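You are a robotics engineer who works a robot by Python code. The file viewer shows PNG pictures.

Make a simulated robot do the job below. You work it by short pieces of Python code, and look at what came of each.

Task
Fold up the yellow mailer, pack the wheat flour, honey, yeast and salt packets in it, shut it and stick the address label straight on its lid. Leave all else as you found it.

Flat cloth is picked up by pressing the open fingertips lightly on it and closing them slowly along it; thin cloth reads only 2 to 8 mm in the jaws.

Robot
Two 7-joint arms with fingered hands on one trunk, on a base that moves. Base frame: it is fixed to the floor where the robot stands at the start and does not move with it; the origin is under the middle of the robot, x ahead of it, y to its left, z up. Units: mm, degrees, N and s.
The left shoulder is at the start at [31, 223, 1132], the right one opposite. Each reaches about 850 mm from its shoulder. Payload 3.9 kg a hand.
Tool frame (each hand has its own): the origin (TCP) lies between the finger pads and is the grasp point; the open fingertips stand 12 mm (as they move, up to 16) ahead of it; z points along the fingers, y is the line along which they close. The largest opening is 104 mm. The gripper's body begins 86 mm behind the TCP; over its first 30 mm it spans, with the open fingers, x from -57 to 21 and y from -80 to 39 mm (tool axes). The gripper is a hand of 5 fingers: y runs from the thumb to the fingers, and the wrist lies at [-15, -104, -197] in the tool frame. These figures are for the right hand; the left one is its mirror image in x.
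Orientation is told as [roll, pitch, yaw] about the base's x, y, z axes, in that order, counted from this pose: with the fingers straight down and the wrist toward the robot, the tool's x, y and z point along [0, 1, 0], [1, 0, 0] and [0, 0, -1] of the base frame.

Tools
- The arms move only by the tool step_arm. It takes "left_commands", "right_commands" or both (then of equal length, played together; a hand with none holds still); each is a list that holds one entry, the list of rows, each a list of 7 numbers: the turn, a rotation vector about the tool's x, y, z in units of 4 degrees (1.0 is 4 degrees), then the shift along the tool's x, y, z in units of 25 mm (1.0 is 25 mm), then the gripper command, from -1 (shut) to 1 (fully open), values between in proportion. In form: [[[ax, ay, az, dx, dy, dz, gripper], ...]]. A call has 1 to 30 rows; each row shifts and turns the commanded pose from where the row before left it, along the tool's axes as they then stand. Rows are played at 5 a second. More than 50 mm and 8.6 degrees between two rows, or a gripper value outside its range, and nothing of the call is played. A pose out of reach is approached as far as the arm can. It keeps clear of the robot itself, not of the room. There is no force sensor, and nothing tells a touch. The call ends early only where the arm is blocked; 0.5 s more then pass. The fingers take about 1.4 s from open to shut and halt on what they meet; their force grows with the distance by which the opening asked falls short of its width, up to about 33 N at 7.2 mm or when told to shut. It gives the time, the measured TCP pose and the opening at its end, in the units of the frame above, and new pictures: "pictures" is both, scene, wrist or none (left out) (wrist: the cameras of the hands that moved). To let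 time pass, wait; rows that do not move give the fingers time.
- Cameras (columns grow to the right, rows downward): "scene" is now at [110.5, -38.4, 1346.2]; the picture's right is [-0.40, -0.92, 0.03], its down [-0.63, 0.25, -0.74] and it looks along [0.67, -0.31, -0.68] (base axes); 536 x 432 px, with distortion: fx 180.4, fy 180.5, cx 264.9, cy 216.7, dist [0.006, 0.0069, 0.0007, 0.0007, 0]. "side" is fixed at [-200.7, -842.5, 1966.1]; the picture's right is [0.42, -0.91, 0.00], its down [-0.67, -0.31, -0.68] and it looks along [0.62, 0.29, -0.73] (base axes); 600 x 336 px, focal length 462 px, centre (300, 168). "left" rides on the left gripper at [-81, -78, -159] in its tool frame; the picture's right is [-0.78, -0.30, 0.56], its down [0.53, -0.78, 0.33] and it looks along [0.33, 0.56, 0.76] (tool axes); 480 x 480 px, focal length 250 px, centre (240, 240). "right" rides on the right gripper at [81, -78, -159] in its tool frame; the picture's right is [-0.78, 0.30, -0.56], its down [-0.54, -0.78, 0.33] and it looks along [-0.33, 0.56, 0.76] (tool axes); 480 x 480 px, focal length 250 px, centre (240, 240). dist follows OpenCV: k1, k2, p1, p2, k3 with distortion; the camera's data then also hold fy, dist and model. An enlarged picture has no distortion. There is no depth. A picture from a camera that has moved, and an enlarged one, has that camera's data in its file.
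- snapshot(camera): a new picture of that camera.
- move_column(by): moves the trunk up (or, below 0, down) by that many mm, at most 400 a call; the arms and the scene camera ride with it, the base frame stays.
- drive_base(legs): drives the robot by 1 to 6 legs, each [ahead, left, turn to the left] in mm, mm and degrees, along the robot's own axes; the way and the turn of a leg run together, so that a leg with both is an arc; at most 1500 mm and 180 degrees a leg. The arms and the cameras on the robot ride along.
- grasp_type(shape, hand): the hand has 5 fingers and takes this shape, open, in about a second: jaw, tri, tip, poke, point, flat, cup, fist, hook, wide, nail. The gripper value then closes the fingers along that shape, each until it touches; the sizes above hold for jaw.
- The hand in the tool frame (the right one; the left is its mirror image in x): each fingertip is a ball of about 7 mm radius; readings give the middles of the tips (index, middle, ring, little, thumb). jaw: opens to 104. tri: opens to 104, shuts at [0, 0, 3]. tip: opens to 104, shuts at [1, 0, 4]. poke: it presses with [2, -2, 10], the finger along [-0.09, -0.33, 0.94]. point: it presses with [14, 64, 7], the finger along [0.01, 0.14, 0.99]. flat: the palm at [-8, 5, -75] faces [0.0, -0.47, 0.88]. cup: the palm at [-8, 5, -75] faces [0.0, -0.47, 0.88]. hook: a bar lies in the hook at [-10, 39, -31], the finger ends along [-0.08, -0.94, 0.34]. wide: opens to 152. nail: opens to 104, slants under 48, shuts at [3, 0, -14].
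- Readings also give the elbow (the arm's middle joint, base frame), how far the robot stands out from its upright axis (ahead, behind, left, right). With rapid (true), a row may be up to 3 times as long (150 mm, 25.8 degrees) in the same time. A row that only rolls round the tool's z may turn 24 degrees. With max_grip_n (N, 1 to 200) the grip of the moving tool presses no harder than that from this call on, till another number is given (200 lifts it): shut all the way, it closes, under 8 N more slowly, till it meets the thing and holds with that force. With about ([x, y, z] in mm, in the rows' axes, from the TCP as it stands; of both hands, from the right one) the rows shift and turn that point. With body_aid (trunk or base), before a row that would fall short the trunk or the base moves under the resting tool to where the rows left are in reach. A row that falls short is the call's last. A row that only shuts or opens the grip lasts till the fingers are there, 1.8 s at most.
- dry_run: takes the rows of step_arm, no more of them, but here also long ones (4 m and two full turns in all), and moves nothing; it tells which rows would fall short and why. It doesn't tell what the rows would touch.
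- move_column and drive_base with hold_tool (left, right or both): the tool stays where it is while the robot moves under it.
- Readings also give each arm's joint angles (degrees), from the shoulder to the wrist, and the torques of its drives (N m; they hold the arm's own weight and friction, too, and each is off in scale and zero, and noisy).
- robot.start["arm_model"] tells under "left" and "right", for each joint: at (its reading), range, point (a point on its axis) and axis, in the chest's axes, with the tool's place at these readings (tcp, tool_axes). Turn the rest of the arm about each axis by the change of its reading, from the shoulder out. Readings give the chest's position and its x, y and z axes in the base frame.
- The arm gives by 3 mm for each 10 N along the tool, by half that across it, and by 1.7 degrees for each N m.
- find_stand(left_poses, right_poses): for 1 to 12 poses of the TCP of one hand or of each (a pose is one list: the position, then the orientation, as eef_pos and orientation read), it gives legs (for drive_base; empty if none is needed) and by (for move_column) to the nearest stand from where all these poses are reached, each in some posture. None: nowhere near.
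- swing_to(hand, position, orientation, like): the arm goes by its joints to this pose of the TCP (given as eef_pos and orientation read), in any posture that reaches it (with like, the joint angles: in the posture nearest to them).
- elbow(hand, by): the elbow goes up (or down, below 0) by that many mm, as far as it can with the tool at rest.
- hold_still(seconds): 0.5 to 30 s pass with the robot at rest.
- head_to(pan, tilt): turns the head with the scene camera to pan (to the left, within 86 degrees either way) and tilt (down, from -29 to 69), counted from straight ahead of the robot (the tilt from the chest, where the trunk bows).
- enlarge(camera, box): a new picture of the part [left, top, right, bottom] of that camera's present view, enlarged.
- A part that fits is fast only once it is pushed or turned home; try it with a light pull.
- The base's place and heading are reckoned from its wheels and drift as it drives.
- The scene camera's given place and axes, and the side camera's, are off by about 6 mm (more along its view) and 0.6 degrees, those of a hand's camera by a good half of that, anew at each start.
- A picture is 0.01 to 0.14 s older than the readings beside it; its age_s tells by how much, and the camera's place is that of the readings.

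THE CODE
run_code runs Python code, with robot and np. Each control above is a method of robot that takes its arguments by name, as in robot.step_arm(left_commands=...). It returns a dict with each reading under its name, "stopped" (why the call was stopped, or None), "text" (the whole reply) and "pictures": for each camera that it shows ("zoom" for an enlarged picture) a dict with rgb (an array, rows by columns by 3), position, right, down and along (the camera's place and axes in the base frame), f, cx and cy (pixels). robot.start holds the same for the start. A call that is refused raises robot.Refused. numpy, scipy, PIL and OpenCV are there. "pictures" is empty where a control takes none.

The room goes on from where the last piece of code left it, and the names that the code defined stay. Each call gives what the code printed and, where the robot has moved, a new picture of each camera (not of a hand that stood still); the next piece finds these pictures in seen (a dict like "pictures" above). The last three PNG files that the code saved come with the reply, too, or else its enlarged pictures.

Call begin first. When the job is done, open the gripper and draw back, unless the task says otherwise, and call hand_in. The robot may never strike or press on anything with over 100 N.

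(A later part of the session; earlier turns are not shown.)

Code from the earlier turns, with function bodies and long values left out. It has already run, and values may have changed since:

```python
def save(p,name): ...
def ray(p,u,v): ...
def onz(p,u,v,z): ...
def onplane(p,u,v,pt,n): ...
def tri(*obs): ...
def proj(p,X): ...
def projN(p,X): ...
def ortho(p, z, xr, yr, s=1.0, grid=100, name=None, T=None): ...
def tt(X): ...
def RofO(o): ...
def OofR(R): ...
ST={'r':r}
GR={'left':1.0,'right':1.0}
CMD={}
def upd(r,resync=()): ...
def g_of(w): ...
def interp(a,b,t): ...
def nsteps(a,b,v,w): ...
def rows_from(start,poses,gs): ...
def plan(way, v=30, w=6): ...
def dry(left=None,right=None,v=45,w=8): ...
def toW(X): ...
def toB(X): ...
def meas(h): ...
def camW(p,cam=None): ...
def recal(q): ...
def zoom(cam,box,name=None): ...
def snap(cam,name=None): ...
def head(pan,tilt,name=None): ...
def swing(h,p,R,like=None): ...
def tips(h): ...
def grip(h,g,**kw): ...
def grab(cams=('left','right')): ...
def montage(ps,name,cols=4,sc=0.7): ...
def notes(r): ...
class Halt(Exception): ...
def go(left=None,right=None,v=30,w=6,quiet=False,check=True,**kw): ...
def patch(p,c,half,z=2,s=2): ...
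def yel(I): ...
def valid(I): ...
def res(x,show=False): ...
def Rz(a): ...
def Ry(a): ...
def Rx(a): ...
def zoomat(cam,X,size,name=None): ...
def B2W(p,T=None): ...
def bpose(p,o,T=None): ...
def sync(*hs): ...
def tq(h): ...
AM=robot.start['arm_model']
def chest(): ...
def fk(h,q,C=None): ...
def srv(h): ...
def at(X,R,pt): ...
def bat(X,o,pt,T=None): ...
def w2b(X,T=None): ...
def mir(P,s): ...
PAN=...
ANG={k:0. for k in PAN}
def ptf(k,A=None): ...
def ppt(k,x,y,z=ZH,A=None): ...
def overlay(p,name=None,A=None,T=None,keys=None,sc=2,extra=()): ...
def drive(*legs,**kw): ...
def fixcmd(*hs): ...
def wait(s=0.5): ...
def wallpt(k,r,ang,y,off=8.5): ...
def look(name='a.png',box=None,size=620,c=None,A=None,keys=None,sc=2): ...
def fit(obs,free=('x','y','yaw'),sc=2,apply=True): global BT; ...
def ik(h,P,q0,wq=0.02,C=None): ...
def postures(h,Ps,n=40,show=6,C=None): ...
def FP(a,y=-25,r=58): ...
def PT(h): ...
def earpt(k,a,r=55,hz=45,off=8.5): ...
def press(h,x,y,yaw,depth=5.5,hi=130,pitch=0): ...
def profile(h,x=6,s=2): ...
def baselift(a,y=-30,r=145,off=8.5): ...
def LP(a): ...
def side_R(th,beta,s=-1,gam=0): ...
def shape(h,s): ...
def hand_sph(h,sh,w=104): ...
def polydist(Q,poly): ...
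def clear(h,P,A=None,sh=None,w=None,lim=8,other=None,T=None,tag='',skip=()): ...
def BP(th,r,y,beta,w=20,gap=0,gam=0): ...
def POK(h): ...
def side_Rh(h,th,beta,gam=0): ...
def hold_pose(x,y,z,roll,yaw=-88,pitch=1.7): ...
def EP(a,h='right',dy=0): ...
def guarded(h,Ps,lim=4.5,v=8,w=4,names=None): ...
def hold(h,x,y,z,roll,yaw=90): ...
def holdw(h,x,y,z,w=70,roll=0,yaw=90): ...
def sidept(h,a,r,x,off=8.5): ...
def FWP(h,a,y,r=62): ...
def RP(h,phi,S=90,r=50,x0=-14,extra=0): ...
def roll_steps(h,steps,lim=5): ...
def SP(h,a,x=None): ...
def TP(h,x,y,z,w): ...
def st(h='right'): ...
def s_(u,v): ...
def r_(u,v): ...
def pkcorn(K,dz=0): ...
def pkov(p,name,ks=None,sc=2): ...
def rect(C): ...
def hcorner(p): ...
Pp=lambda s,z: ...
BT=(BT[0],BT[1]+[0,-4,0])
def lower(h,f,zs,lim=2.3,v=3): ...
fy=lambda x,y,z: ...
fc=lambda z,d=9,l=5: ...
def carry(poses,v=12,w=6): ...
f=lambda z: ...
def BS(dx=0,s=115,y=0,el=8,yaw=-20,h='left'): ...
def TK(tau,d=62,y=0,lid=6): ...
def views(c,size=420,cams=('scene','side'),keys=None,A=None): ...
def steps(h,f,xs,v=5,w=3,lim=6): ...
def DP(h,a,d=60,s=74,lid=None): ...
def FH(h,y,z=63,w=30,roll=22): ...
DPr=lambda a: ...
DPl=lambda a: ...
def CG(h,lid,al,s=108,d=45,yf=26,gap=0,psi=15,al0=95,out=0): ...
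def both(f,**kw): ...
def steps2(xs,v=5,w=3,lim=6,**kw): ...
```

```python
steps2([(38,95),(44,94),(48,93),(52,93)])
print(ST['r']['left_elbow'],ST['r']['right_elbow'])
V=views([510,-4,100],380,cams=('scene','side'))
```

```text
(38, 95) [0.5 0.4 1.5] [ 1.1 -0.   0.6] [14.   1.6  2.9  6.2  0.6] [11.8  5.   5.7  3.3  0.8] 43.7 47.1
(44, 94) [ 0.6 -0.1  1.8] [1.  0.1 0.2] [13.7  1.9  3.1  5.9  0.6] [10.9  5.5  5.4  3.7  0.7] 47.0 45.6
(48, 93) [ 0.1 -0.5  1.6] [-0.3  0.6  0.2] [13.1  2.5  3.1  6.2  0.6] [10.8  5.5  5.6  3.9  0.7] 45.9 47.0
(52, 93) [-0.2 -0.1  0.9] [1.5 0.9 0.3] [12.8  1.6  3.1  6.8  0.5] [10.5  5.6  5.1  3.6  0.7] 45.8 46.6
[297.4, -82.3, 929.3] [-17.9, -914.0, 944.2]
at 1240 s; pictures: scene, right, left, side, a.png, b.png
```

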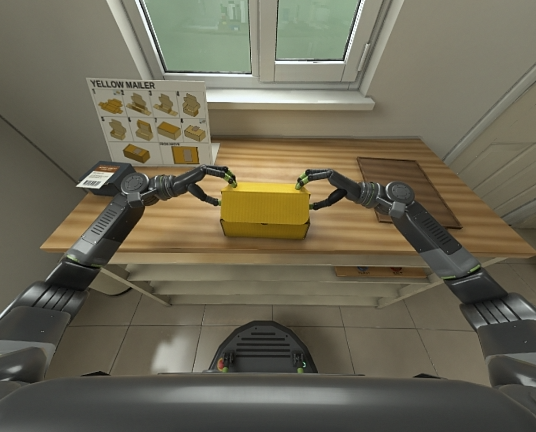

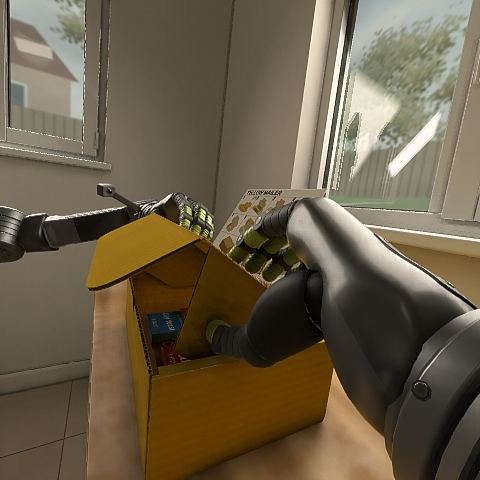

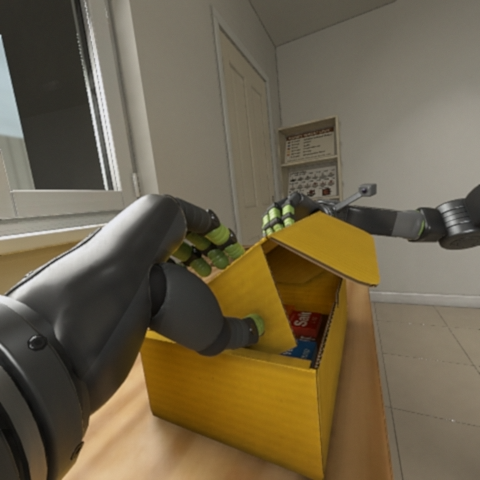

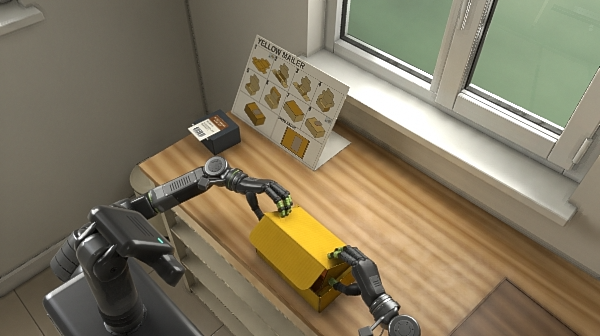

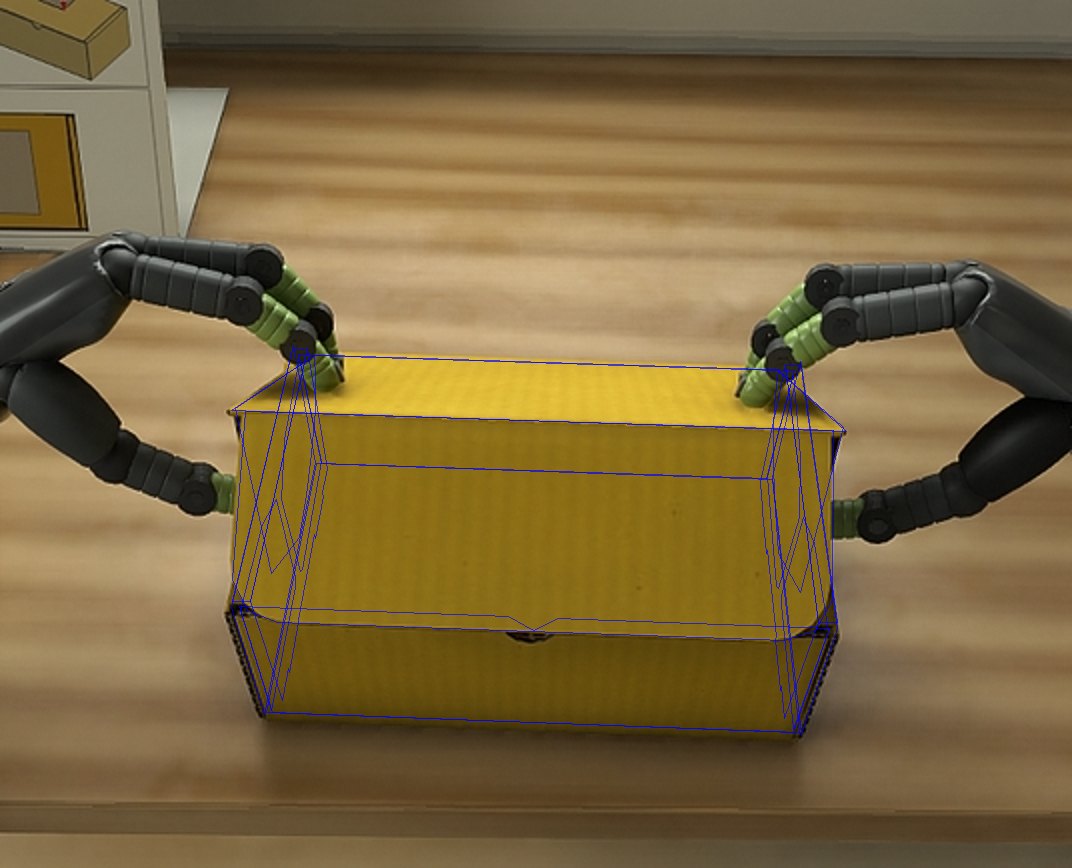

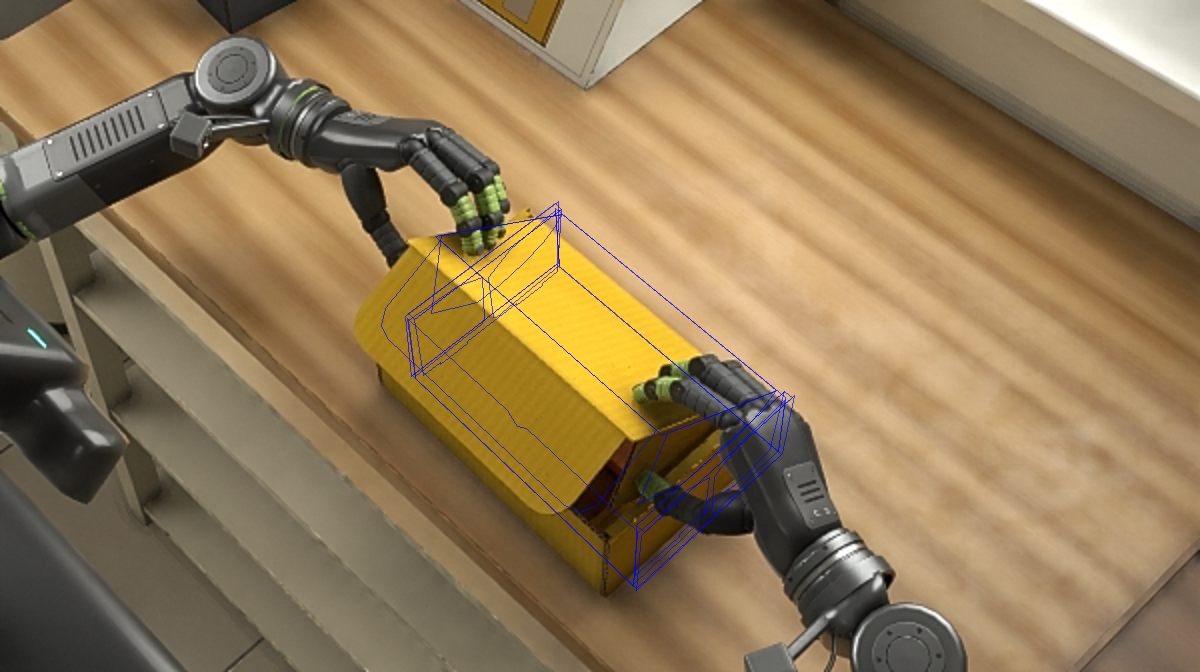

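```python
def elb(h): 
    try: return toW(np.array(ST['r'][h+'_elbow'],float))
    except Exception as e: return e
print(elb('left'),elb('right'))
def CG2(h,lid,tout,s=108,d=45,yf=26,psi=10,up=0,out=0):
    sg=1 if h=='left' else -1; k='DL' if sg==1 else 'DR'
    A={**ANG,'lid':lid,'DL':93,'DR':93}
    t=ppt(k,161.5+s,sg*(112+d),-6.5,A)+[0,sg*tout,0]; f=ppt('lid',161.5+s,sg*(112-yf),-6.5,A)
    yv=f-t; L=np.linalg.norm(yv); yv/=L
    sv=ptf('lid',A)[0][:,0]; xv=-sg*sv; zv=np.cross(xv,yv)
    R=np.c_[xv,yv,zv]@Ry(sg*psi)
    n=-ptf('lid',A)[0][:,2]
    return bat(t+up*n+[0,sg*out,0],R,[0,-L/2,3.3])+(g_of(L-15),)
for t in (0,8,18):
    for h in ('left','right'):
        P=CG2(h,52,t); print(h,P[0],OofR(P[1]),P[2]); clear(h,P,{'DL':89,'DR':89},lim=6)
```

```text
[201.8 435.3  79.3] [ 182.2 -453.9   94.2]
left [481.4 101.8 130.6] [-43.  -45.4 -48.8] -0.09558388060663647
 {'thtip/DL': -4.2, 'idxtip/lid': -0.9, 'midtip/lid': 0.8, 'ringtip/lid': 4.1, 'th/DL': 5.4}
right [ 473.5 -107.3  130.6] [ 43.  -45.4  44.5] -0.09558388060663647
 {'thtip/DR': -4.2, 'idxtip/lid': -0.9, 'midtip/lid': 0.8, 'ringtip/lid': 4.1, 'th/DR': 5.4}
left [481.7 105.6 130.8] [-38.6 -41.7 -55.1] -0.010256275653421354
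 {'idxtip/lid': -1.1, 'midtip/lid': 0.9, 'thtip/DL': 3.7, 'ringtip/lid': 4.7}
right [ 473.6 -111.1  130.8] [ 38.6 -41.7  50.8] -0.010256275653421354
 {'idxtip/lid': -1.1, 'midtip/lid': 0.9, 'thtip/DR': 3.7, 'ringtip/lid': 4.7}
left [482.  110.4 131. ] [-34.8 -37.3 -61.1] 0.11294533510654148
 {'idxtip/lid': -1.3, 'midtip/lid': 1.0, 'ringtip/lid': 5.4}
right [ 473.5 -115.9  131. ] [ 34.8 -37.3  56.8] 0.11294533510654148
 {'idxtip/lid': -1.3, 'midtip/lid': 1.0, 'ringtip/lid': 5.4}
at 1240 s; pictures: none, as the robot has not moved
```

```python
for t in (5,10,18):
    go(left=CG2('left',52,t),right=CG2('right',52,t),v=4,w=3)
ANG.update(DL=89,DR=89)
go(right=[CG2('right',52,18,up=10,out=4),CG2('right',52,18,up=40,out=25)],v=6,w=3)
print(meas('left')[0]-CMD['left'][0],tq('left'))
V=views([510,-4,100],380,cams=('scene','side'))
```

```text
left at [482.9 102.7 130.5] [-40.3 -43.  -52.5] err [ 1.3 -1.5 -0.2] ang 0.3 w 49.3
right at [ 473.9 -109.2  130.7] [ 40.3 -42.9  48.5] err [ 0.4  0.5 -0. ] ang 0.2 w 49.9
left at [481.9 106.4 132.5] [-37.7 -40.9 -56.1] err [ 0.2 -0.2  1.6] ang 0.4 w 52.0
right at [ 474.3 -110.3  130. ] [ 38.1 -40.7  52. ] err [ 0.8  1.7 -0.9] ang 0.3 w 52.8
left at [480.9 110.5 132.7] [-35.1 -37.3 -60.6] err [-1.1  0.1  1.7] ang 0.4 w 57.4
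right at [ 473.7 -115.6  132.4] [ 34.7 -37.6  56.8] err [0.1 0.2 1.4] ang 0.3 w 57.9
right at [ 494.8 -141.1  164.4] [ 34.8 -37.5  56.8] err [-0.2  0.5  0.2] ang 0.2 w 57.9
[-0.8  0.3  1.7] [14.1  2.1  3.3  5.8  0.6  0.3  0.1]
at 1245 s; pictures: scene, right, left, side, a.png, b.png
```

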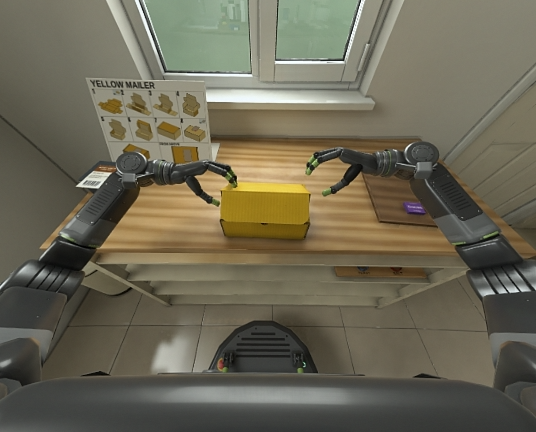

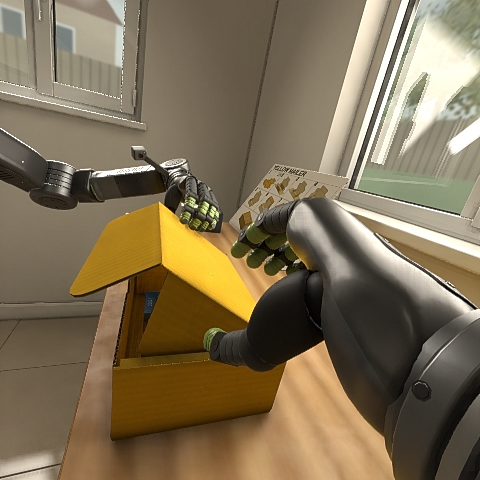

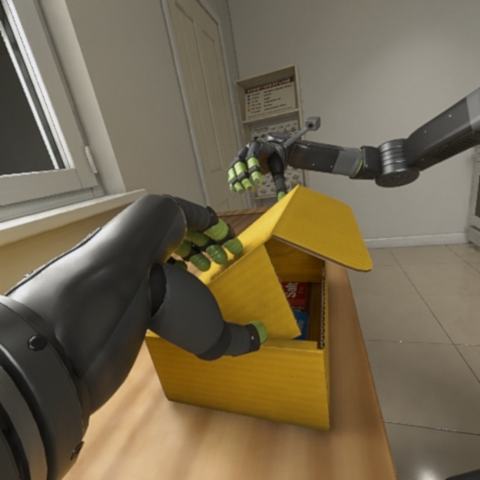

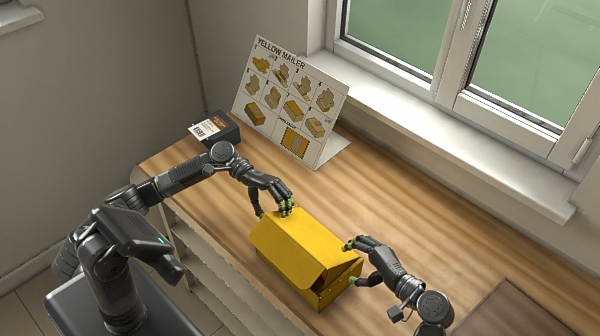

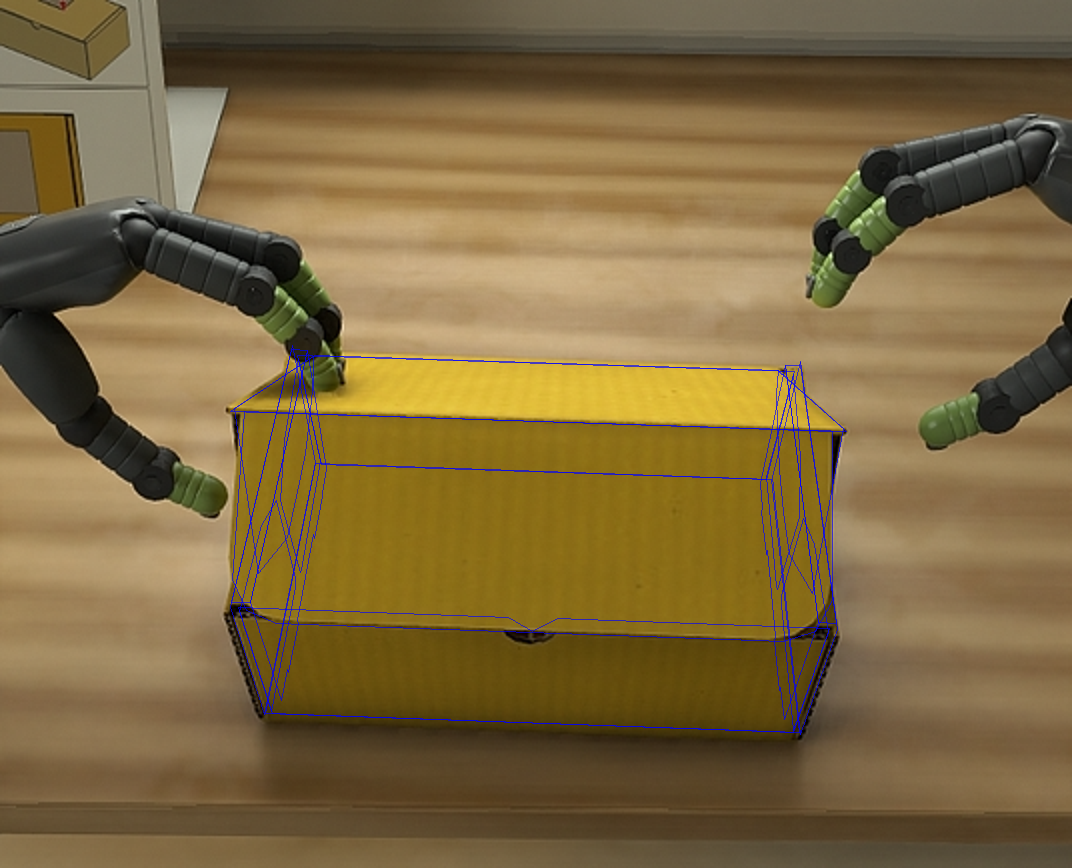

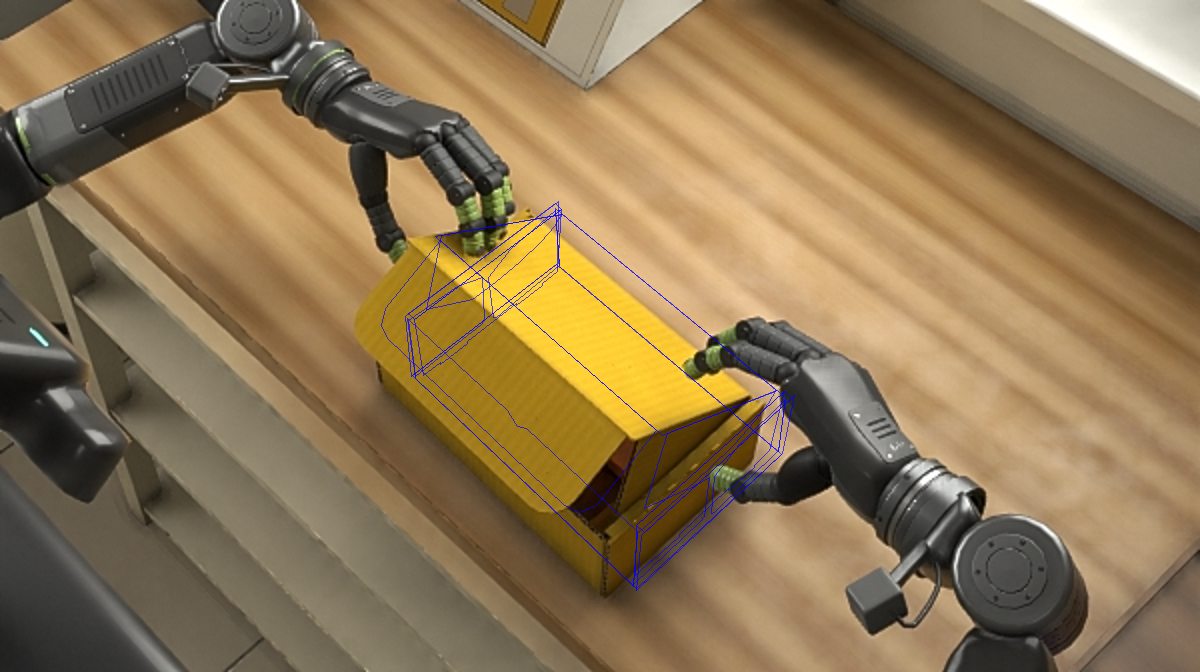

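```python
def TG(lid,tau,d=45,e=45,y=-10,up=0,tout=0,psi=0,lift=0):
    A={**ANG,'lid':lid,'tuck':tau}
    t=ppt('tuck',316+d,y,-6.5-tout,A); f=ppt('lid',316-e,y,-6.5-up,A)
    yv=f-t; L=np.linalg.norm(yv); yv/=L
    xv=np.array([0,1.,0]); zv=np.cross(xv,yv)
    R=np.c_[xv,yv,zv]@Ry(psi)
    return bat(t+[0,0,lift],R,[0,-L/2,3.3])+(min(1,g_of(L-15)),),A
LP=CMD['left']+(GR['left'],)
seq=[TG(52,64,up=8,tout=8,lift=50),TG(52,64,up=8,tout=8),TG(52,64),TG(52,80),TG(52,100),TG(52,113),TG(57,113),TG(62,113)]
for P,A in seq:
    print(P[0],OofR(P[1]),round((P[2]+1)*52,1),'tip',ppt('tuck',393,0,0,A)); clear('right',P,A,other=LP,lim=10)
print('F top inner',ppt('F',-162.5,50,3),'outer',ppt('F',-162.5,50,0))
```

```text
[448.4 -11.6 213.4] [ 0.   2.1 -2.2] 78.3 tip [-122.1    0.   133.3]
 {}
[448.4 -11.6 163.4] [ 0.   2.1 -2.2] 78.3 tip [-122.1    0.   133.3]
 {'thtip/tuck': 6.9, 'idxtip/lid': 7.2, 'midtip/lid': 7.5}
[448.1 -11.6 156.7] [ 0.   2.1 -2.2] 69.8 tip [-122.1    0.   133.3]
 {'thtip/tuck': -1.1, 'idxtip/lid': -0.7, 'midtip/lid': -0.5, 'ringtip/lid': 2.6, 'th/tuck': 7.5, 'mid/lid': 8.1}
[450.6 -11.7 151. ] [ 0.  -5.9 -2.2] 64.2 tip [-109.2    0.   116.2]
 {'thtip/tuck': -1.2, 'idxtip/lid': -0.7, 'midtip/lid': -0.3, 'ringtip/lid': 2.3, 'th/tuck': 7.0, 'mid/lid': 8.2}
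[455.8 -11.9 145.4] [  0.  -15.9  -2.2] 55.1 tip [-87.4   0.  100.7]
 {'thtip/tuck': -1.4, 'idxtip/lid': -0.5, 'midtip/lid': -0.2, 'ringtip/lid': 2.0, 'th/tuck': 6.3, 'mid/lid': 8.3, 'littip/lid': 8.8}
[460.  -12.1 142.9] [  0.  -22.4  -2.2] 48.0 tip [-70.9   0.   95.1]
 {'thtip/tuck': -1.5, 'idxtip/lid': -0.4, 'midtip/lid': -0.2, 'ringtip/lid': 1.7, 'th/tuck': 5.8, 'littip/lid': 8.2, 'mid/lid': 8.3}
[455.3 -11.9 132.5] [  0.  -27.4  -2.2] 48.0 tip [-71.3   0.   82.5]
 {'thtip/tuck': -1.5, 'idxtip/lid': -0.4, 'midtip/lid': -0.2, 'ringtip/lid': 1.7, 'th/tuck': 5.8, 'littip/lid': 8.2, 'mid/lid': 8.3}
[451.5 -11.8 121.7] [ -0.  -32.4  -2.2] 48.0 tip [-70.6   0.   69.9]
 {'thtip/tuck': -1.5, 'idxtip/lid': -0.4, 'midtip/lid': -0.2, 'ringtip/lid': 1.7, 'th/tuck': 5.8, 'littip/lid': 8.2, 'mid/lid': 8.3, 'thtip/F': 8.9}
F top inner [-79.  50.  85.] outer [-82.  50.  85.]
at 1245 s; pictures: none, as the robot has not moved
```

```python
mid=bat([-20,-90,235],[15,-15,20],[0,0,0])
dry(right=[mid]+[P for P,A in seq])
print(ST['r']['right_joints'] if 'right_joints' in ST['r'] else [k for k in ST['r']])
print(AM['right']['range'])
Q=postures('right',[P[:2] for P,A in seq])
```

```text
every row is in reach
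right fingertips at the last pose, as now bent (base frame): [[417.0, -593.0, 988.0], [410.0, -609.0, 988.0], [403.0, -624.0, 992.0], [393.0, -635.0, 1003.0], [357.0, -576.0, 950.0]]
['stopped', 'text', 'time', 'left_eef_pos', 'left_orientation', 'left_width', 'left_shape', 'left_fingertips', 'left_joint angles', 'left_joint torques', 'left_elbow', 'right_eef_pos', 'right_orientation', 'right_width', 'right_shape', 'right_fingertips', 'right_joint angles', 'right_joint torques', 'right_elbow', "right joints allow a turn about the tool's z of", 'trunk travel left (down, up)', 'robot x, y, heading', 'stands out', 'chest position', 'chest axes', 'head pan, tilt', 'pictures']
[[-66.0, 170.0], [-23.0, 147.0], [-147.0, 147.0], [2.0, 144.0], [-164.0, 164.0], [-115.0, 115.0], [-172.0, 172.0]]
mg 11 [ 134.   20. -107.  114.  -92.   75.  -85.] [ 126.    3. -126.  133. -140.   95.  -38.] elbow [ 299. -315.  479.]
mg 7 [ 114.   22.  -85.  114. -104.   96.  -88.] [ 106.   14. -111.  133. -152.  108.  -58.] elbow [ 347. -325.  387.]
mg 3 [ 106.   21.  -77.  114.   71. -104.   90.] [  98.   16. -105.  133.   22. -112.  114.] elbow [ 360. -319.  349.]
mg 2 [ 103.   20.  -73.  114.   69. -107.   89.] [  95.   17. -102.  133.   20. -113.  110.] elbow [ 364. -315.  334.]
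mg 1 [ 100.   19.  -70.  114.   67. -110.   87.] [  92.   17. -100.  133.   17. -114.  107.] elbow [ 368. -310.  319.]
mg 1 [  99.   19.  -69.  114.   66. -111.   87.] [  91.   17.  -99.  133.   17. -114.  106.] elbow [ 369. -308.  314.]
at 1245 s; pictures: scene, side
```

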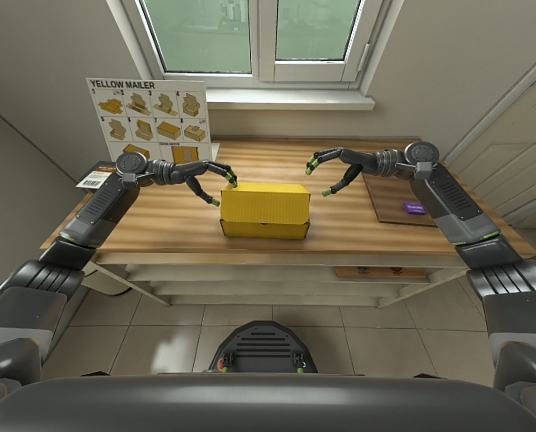

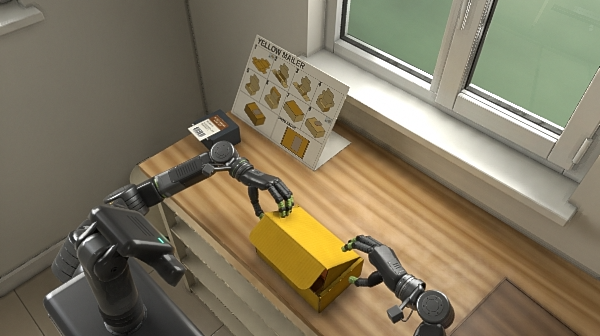

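```python
print(ST['r']['right_joint angles'])
keys=[(52,64),(52,90),(52,113),(62,113),(66,113)]
for psi in (-25,-12,12,25):
    for y in (-25,):
        S=[TG(l,t,psi=psi,y=y) for l,t in keys]
        print('psi',psi,'y',y,OofR(S[0][0][1]),'wrist',S[0][0][0]+S[0][0][1]@[-15,-104,-197]); Q=postures('right',[P[:2] for P,A in S],n=25,show=2)
        clear('right',S[2][0],S[2][1],other=LP,lim=6)
```

```text
[50.9, 48.5, -35.0, 90.7, 132.6, -65.2, -38.3]
psi -25 y -25 [-25.    2.1  -2.2] wrist [353.1  48.  344.9]
mg 8 [ 128.    6. -111.  108.  -95.   91.  -90.] [ 125.  -14. -127.  121. -119.  107.  -45.] elbow [ 331. -232.  459.]
mg 4 [ 124.    7. -107.  108.  -98.   95.  -91.] [ 121.  -11. -125.  121. -123.  111.  -48.] elbow [ 342. -239.  441.]
 {'idxtip/lid': -1.8, 'thtip/tuck': -1.5, 'midtip/lid': 2.4, 'th/tuck': 5.3}
psi -12 y -25 [-12.    2.1  -2.2] wrist [351.9   4.  356.1]
mg 10 [ 128.   14. -109.  114.  -98.   83.  -85.] [ 124.   -5. -127.  129. -132.  105.  -39.] elbow [ 328. -282.  454.]
mg 0 [  98.   17.  -80.  114. -117.  113.  -94.] [ 112.    2. -119.  129. -142.  115.  -51.] elbow [ 373. -294.  308.]
 {'thtip/tuck': -1.5, 'idxtip/lid': -1.1, 'midtip/lid': 1.1, 'ringtip/lid': 4.9, 'th/tuck': 5.7}
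psi 12 y -25 [12.   2.1 -2.2] wrist [348.5 -79.2 349.8]
mg 4 [  76.   24.  -56.  124.   51. -109.   84.] [  67.   30.  -85.  140.   -8. -101.   91.] elbow [ 347. -340.  196.]
mg 4 [  76.   25.  -56.  124.   52. -108.   84.] [  68.   30.  -86.  140.   -8. -101.   92.] elbow [ 347. -342.  198.]
 {'midtip/lid': -1.5, 'ringtip/lid': -1.5, 'thtip/tuck': -1.5, 'idxtip/lid': 0.3, 'littip/lid': 3.0, 'th/tuck': 5.7}
psi 25 y -25 [25.   2.1 -2.2] wrist [ 346.3 -121.1  332.2]
mg 2 [  56.   19.  -36.  128.   42. -110.   75.] [ 36.  32. -56. 142. -12. -77.  74.] elbow [ 312. -317.  104.]
mg 2 [  61.   24.  -41.  128.   46. -105.   80.] [ 41.  35. -62. 142. -12. -78.  80.] elbow [ 316. -342.  127.]
 {'ringtip/lid': -5.0, 'midtip/lid': -2.7, 'littip/lid': -2.7, 'thtip/tuck': -1.5, 'idxtip/lid': 1.0, 'lit/lid': 4.2, 'th/tuck': 5.3, 'mid/lid': 5.4}
at 1245 s; pictures: none, as the robot has not moved
```

```python
go(left=[CG2('left',48,18),CG2('left',44,18),CG2('left',40,18)],v=4,w=2)
ANG.update(lid=40)
wait(1)
V=views([510,-4,110],380,cams=('scene','right'))
```

```text
left at [492.3 109.2 151.2] [-46.7 -30.8 -54.5] err [-1.7 -0.7  0.6] ang 0.3 w 57.7
at 1248 s; pictures: scene, left, side, a.png, b.png
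```

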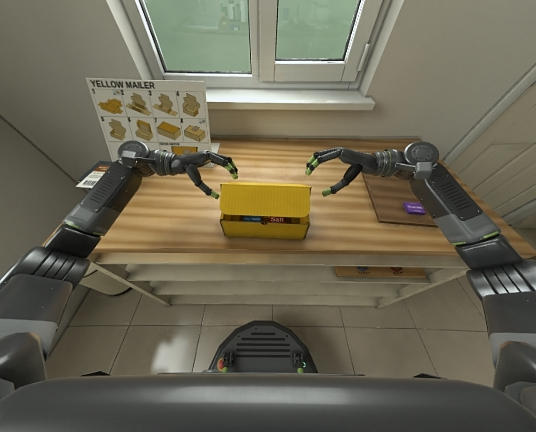

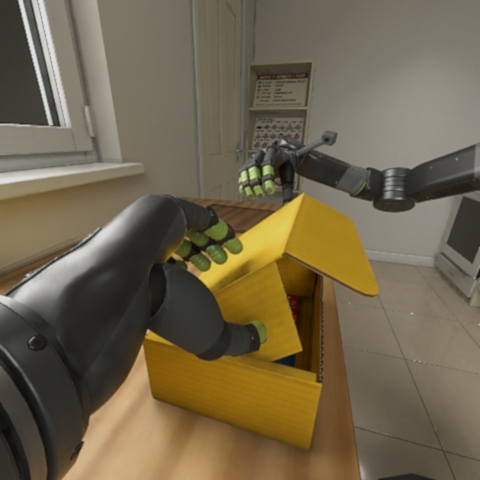

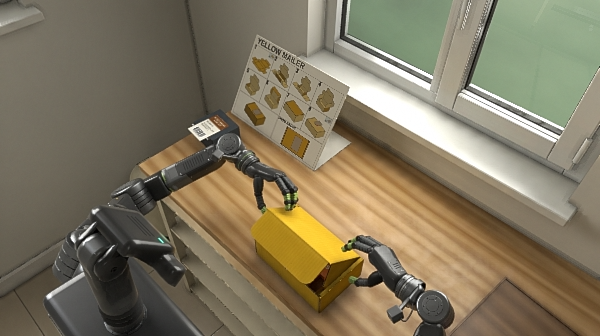

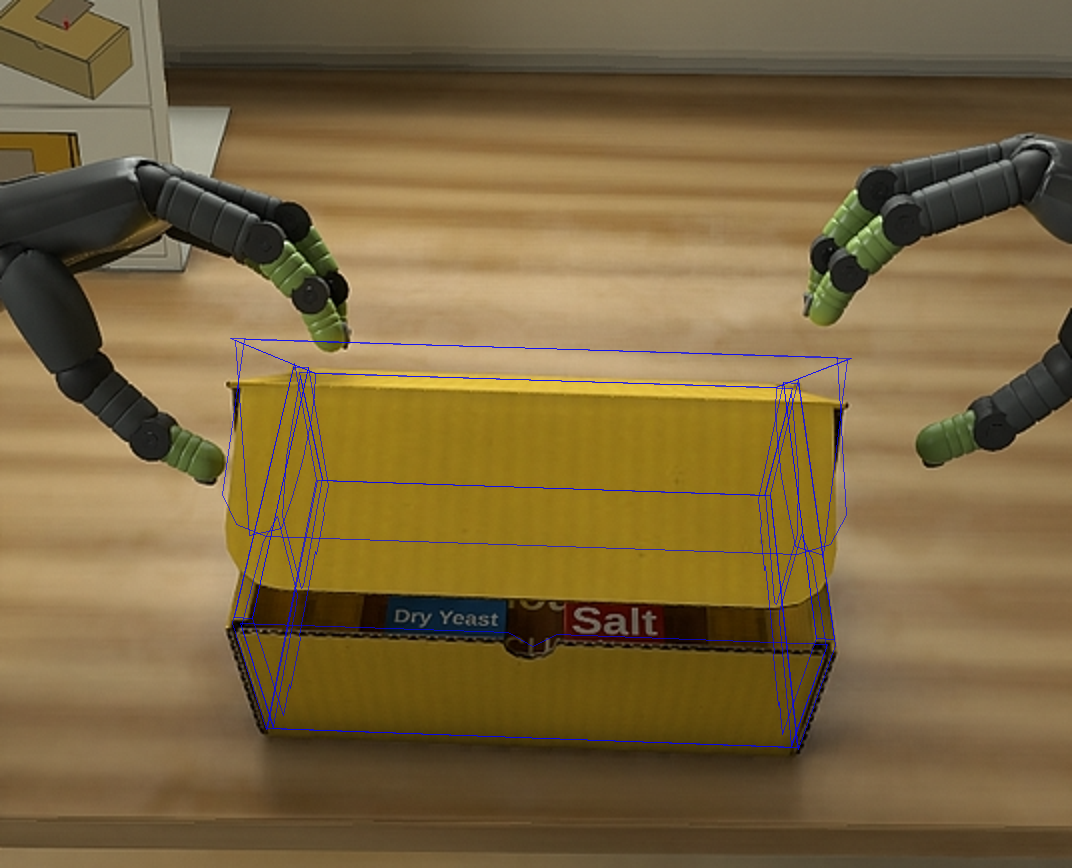

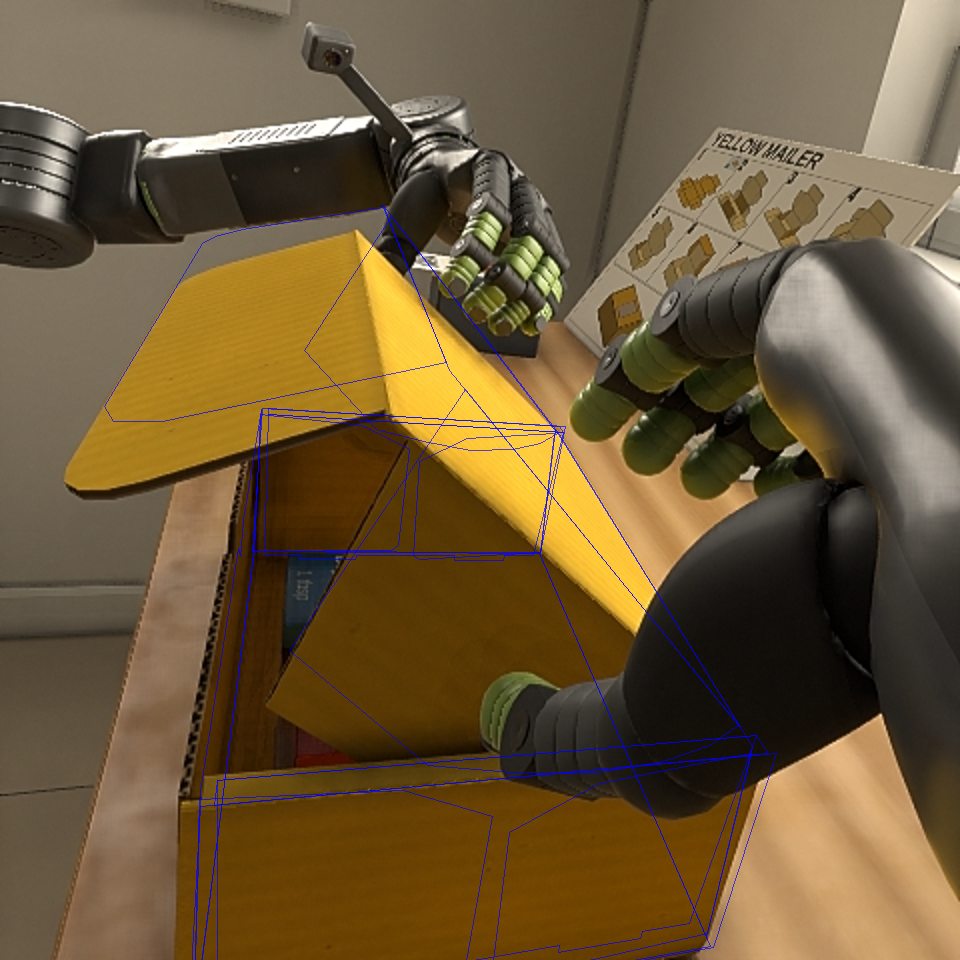

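```python
ANG.update(lid=48)
PLf=CG2('left',48,18,up=70,out=50); PRf=CG2('right',48,18,up=70,out=50)
go(left=[CG2('left',40,18,up=15,out=15),PLf],right=[CG2('right',52,18,up=50,out=35),PRf],v=12,w=4)
print(tips('left'),tips('right'))
drive([-80,0,0])
V=views([510,-4,110],380,cams=('scene','right','left'))
```

```text
left at [531.3 159.1 194.7] [-39.  -35.  -58.6] err [0.7 0.5 1.8] ang 0.2 w 57.7
right at [ 518.4 -166.   192.8] [ 38.9 -35.5  54.5] err [ 0.1  1.6 -0.1] ang 0.4 w 57.9
[[540.3 130.7 215.8]
 [555.4 131.8 207.5]
 [570.7 137.1 201.4]
 [588.3 145.5 202. ]
 [515.2 181.7 172.8]] [[ 529.4 -138.6  214.1]
 [ 543.5 -140.2  205.9]
 [ 560.  -144.8  199.9]
 [ 575.6 -155.5  201.1]
 [ 499.8 -188.   169.8]]
base [-60.7   2.3] -0.3000000000000007 None []
at 1252 s; pictures: scene, right, left, side, a.png, b.png, c.png
```

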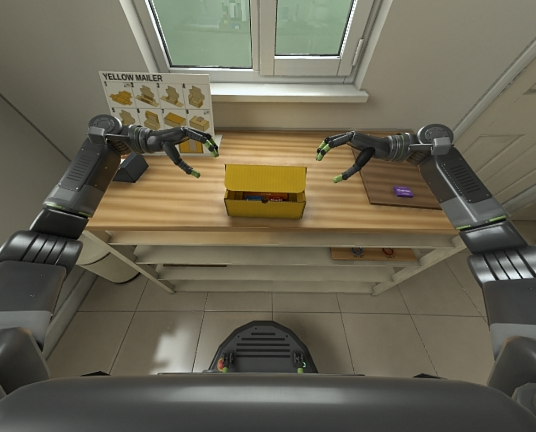

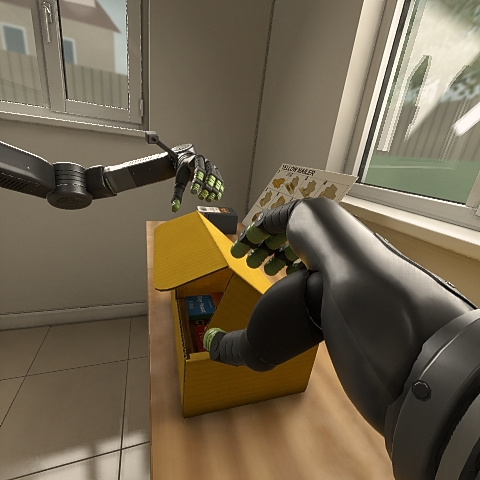

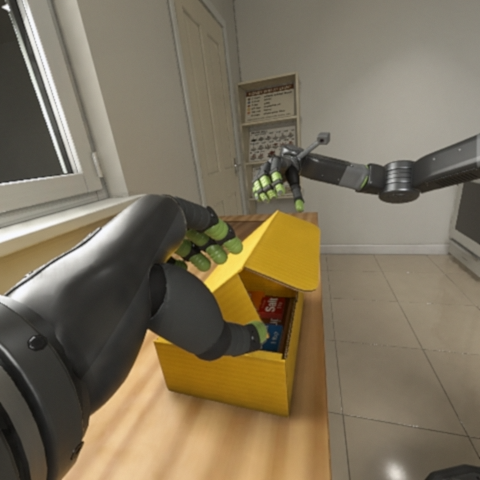

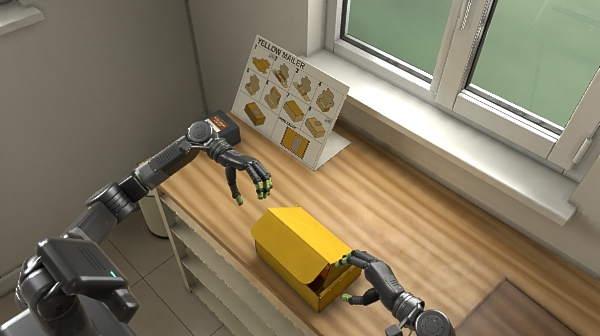

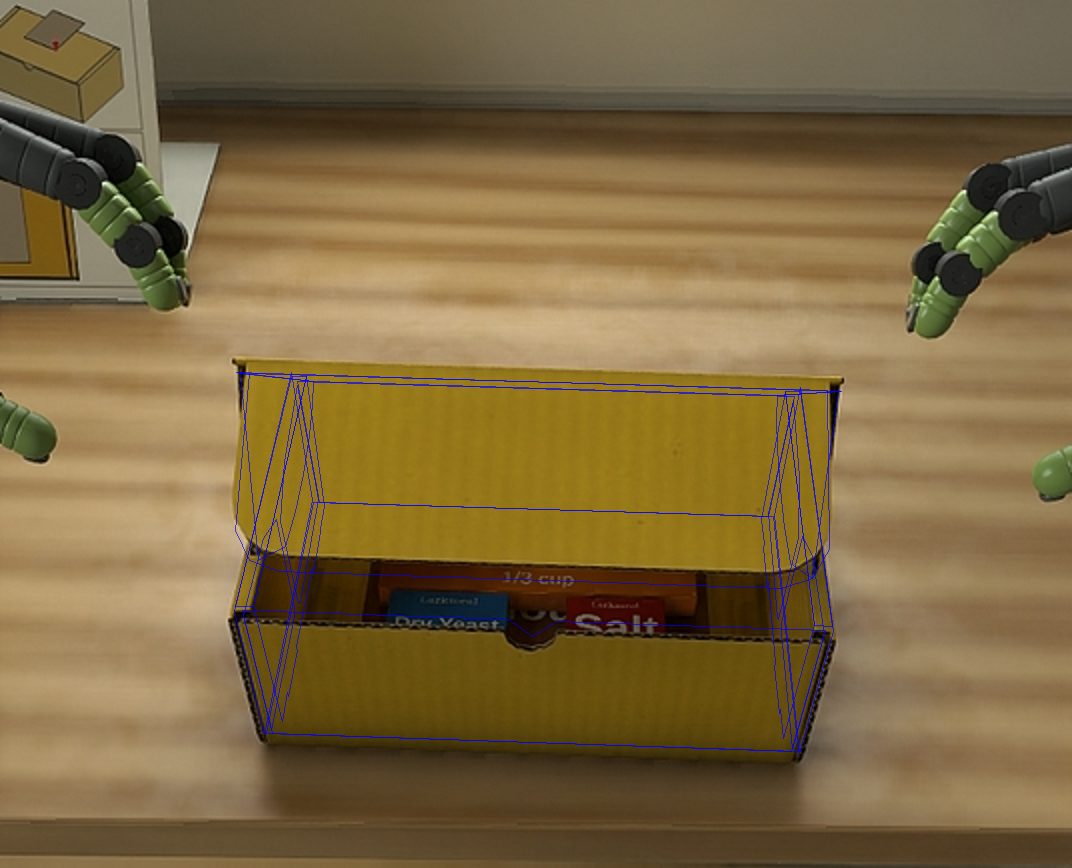

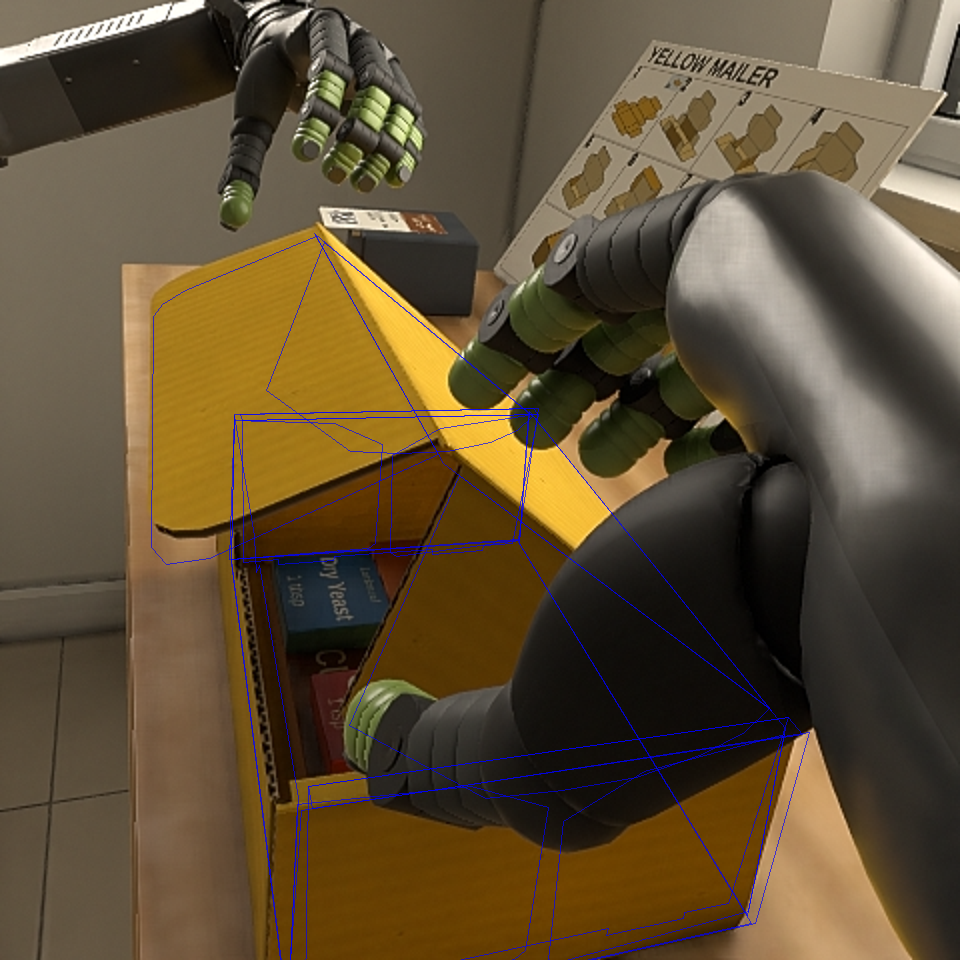

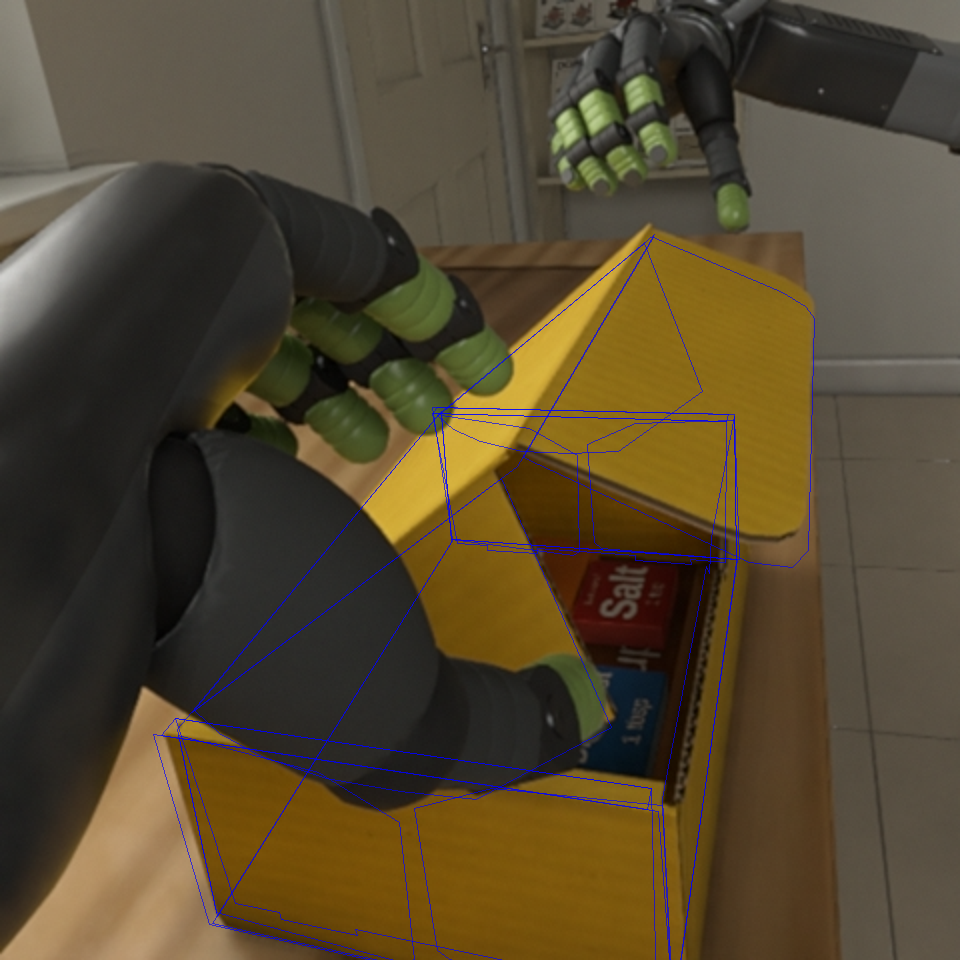

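```python
s_,r__,l_=V['scene'],V['right'],V['left']
obs=[(s_,'lid',(316,112,1.5),(233,360)),(s_,'lid',(316,-112,1.5),(843,380)),(s_,'tuck',(393,0,1.5),(533,564)),
(s_,'F',(-162.5,120,0),(234,620)),(s_,'F',(-162.5,-120,0),(828,642)),(s_,'F',(-79,120,0),(266,740)),(s_,'F',(-79,-120,0),(797,758)),
(r__,'lid',(316,112,0),(318,224)),(r__,'tuck',(316,-107,1.5),(440,441)),(r__,'F',(-162.5,-120,1.5),(279,802)),(r__,'tuck',(389,-101,1.5),(172,531)),
(l_,'lid',(316,-112,0),(650,225)),(l_,'tuck',(316,107,1.5),(518,447)),(l_,'F',(-162.5,120,1.5),(674,802)),(l_,'tuck',(389,101,1.5),(780,538))]
fit(obs,free=('x','y','yaw','lid','tuck','B','F'))
overlay(s_,'a.png');overlay(r__,'b.png');overlay(l_,'c.png')
```

```text
{'x': 500.9, 'y': -3.4, 'yaw': -2.3, 'lid': 47.0, 'tuck': 62.1, 'B': 93.0, 'F': 87.9} res [0.8 0.2 1.6 2.1 1.  2.1 2.4 1.8 1.3 0.9 2.1 0.6 1.4 0.8 2.9]
at 1252 s; pictures: a.png, b.png, c.png
```

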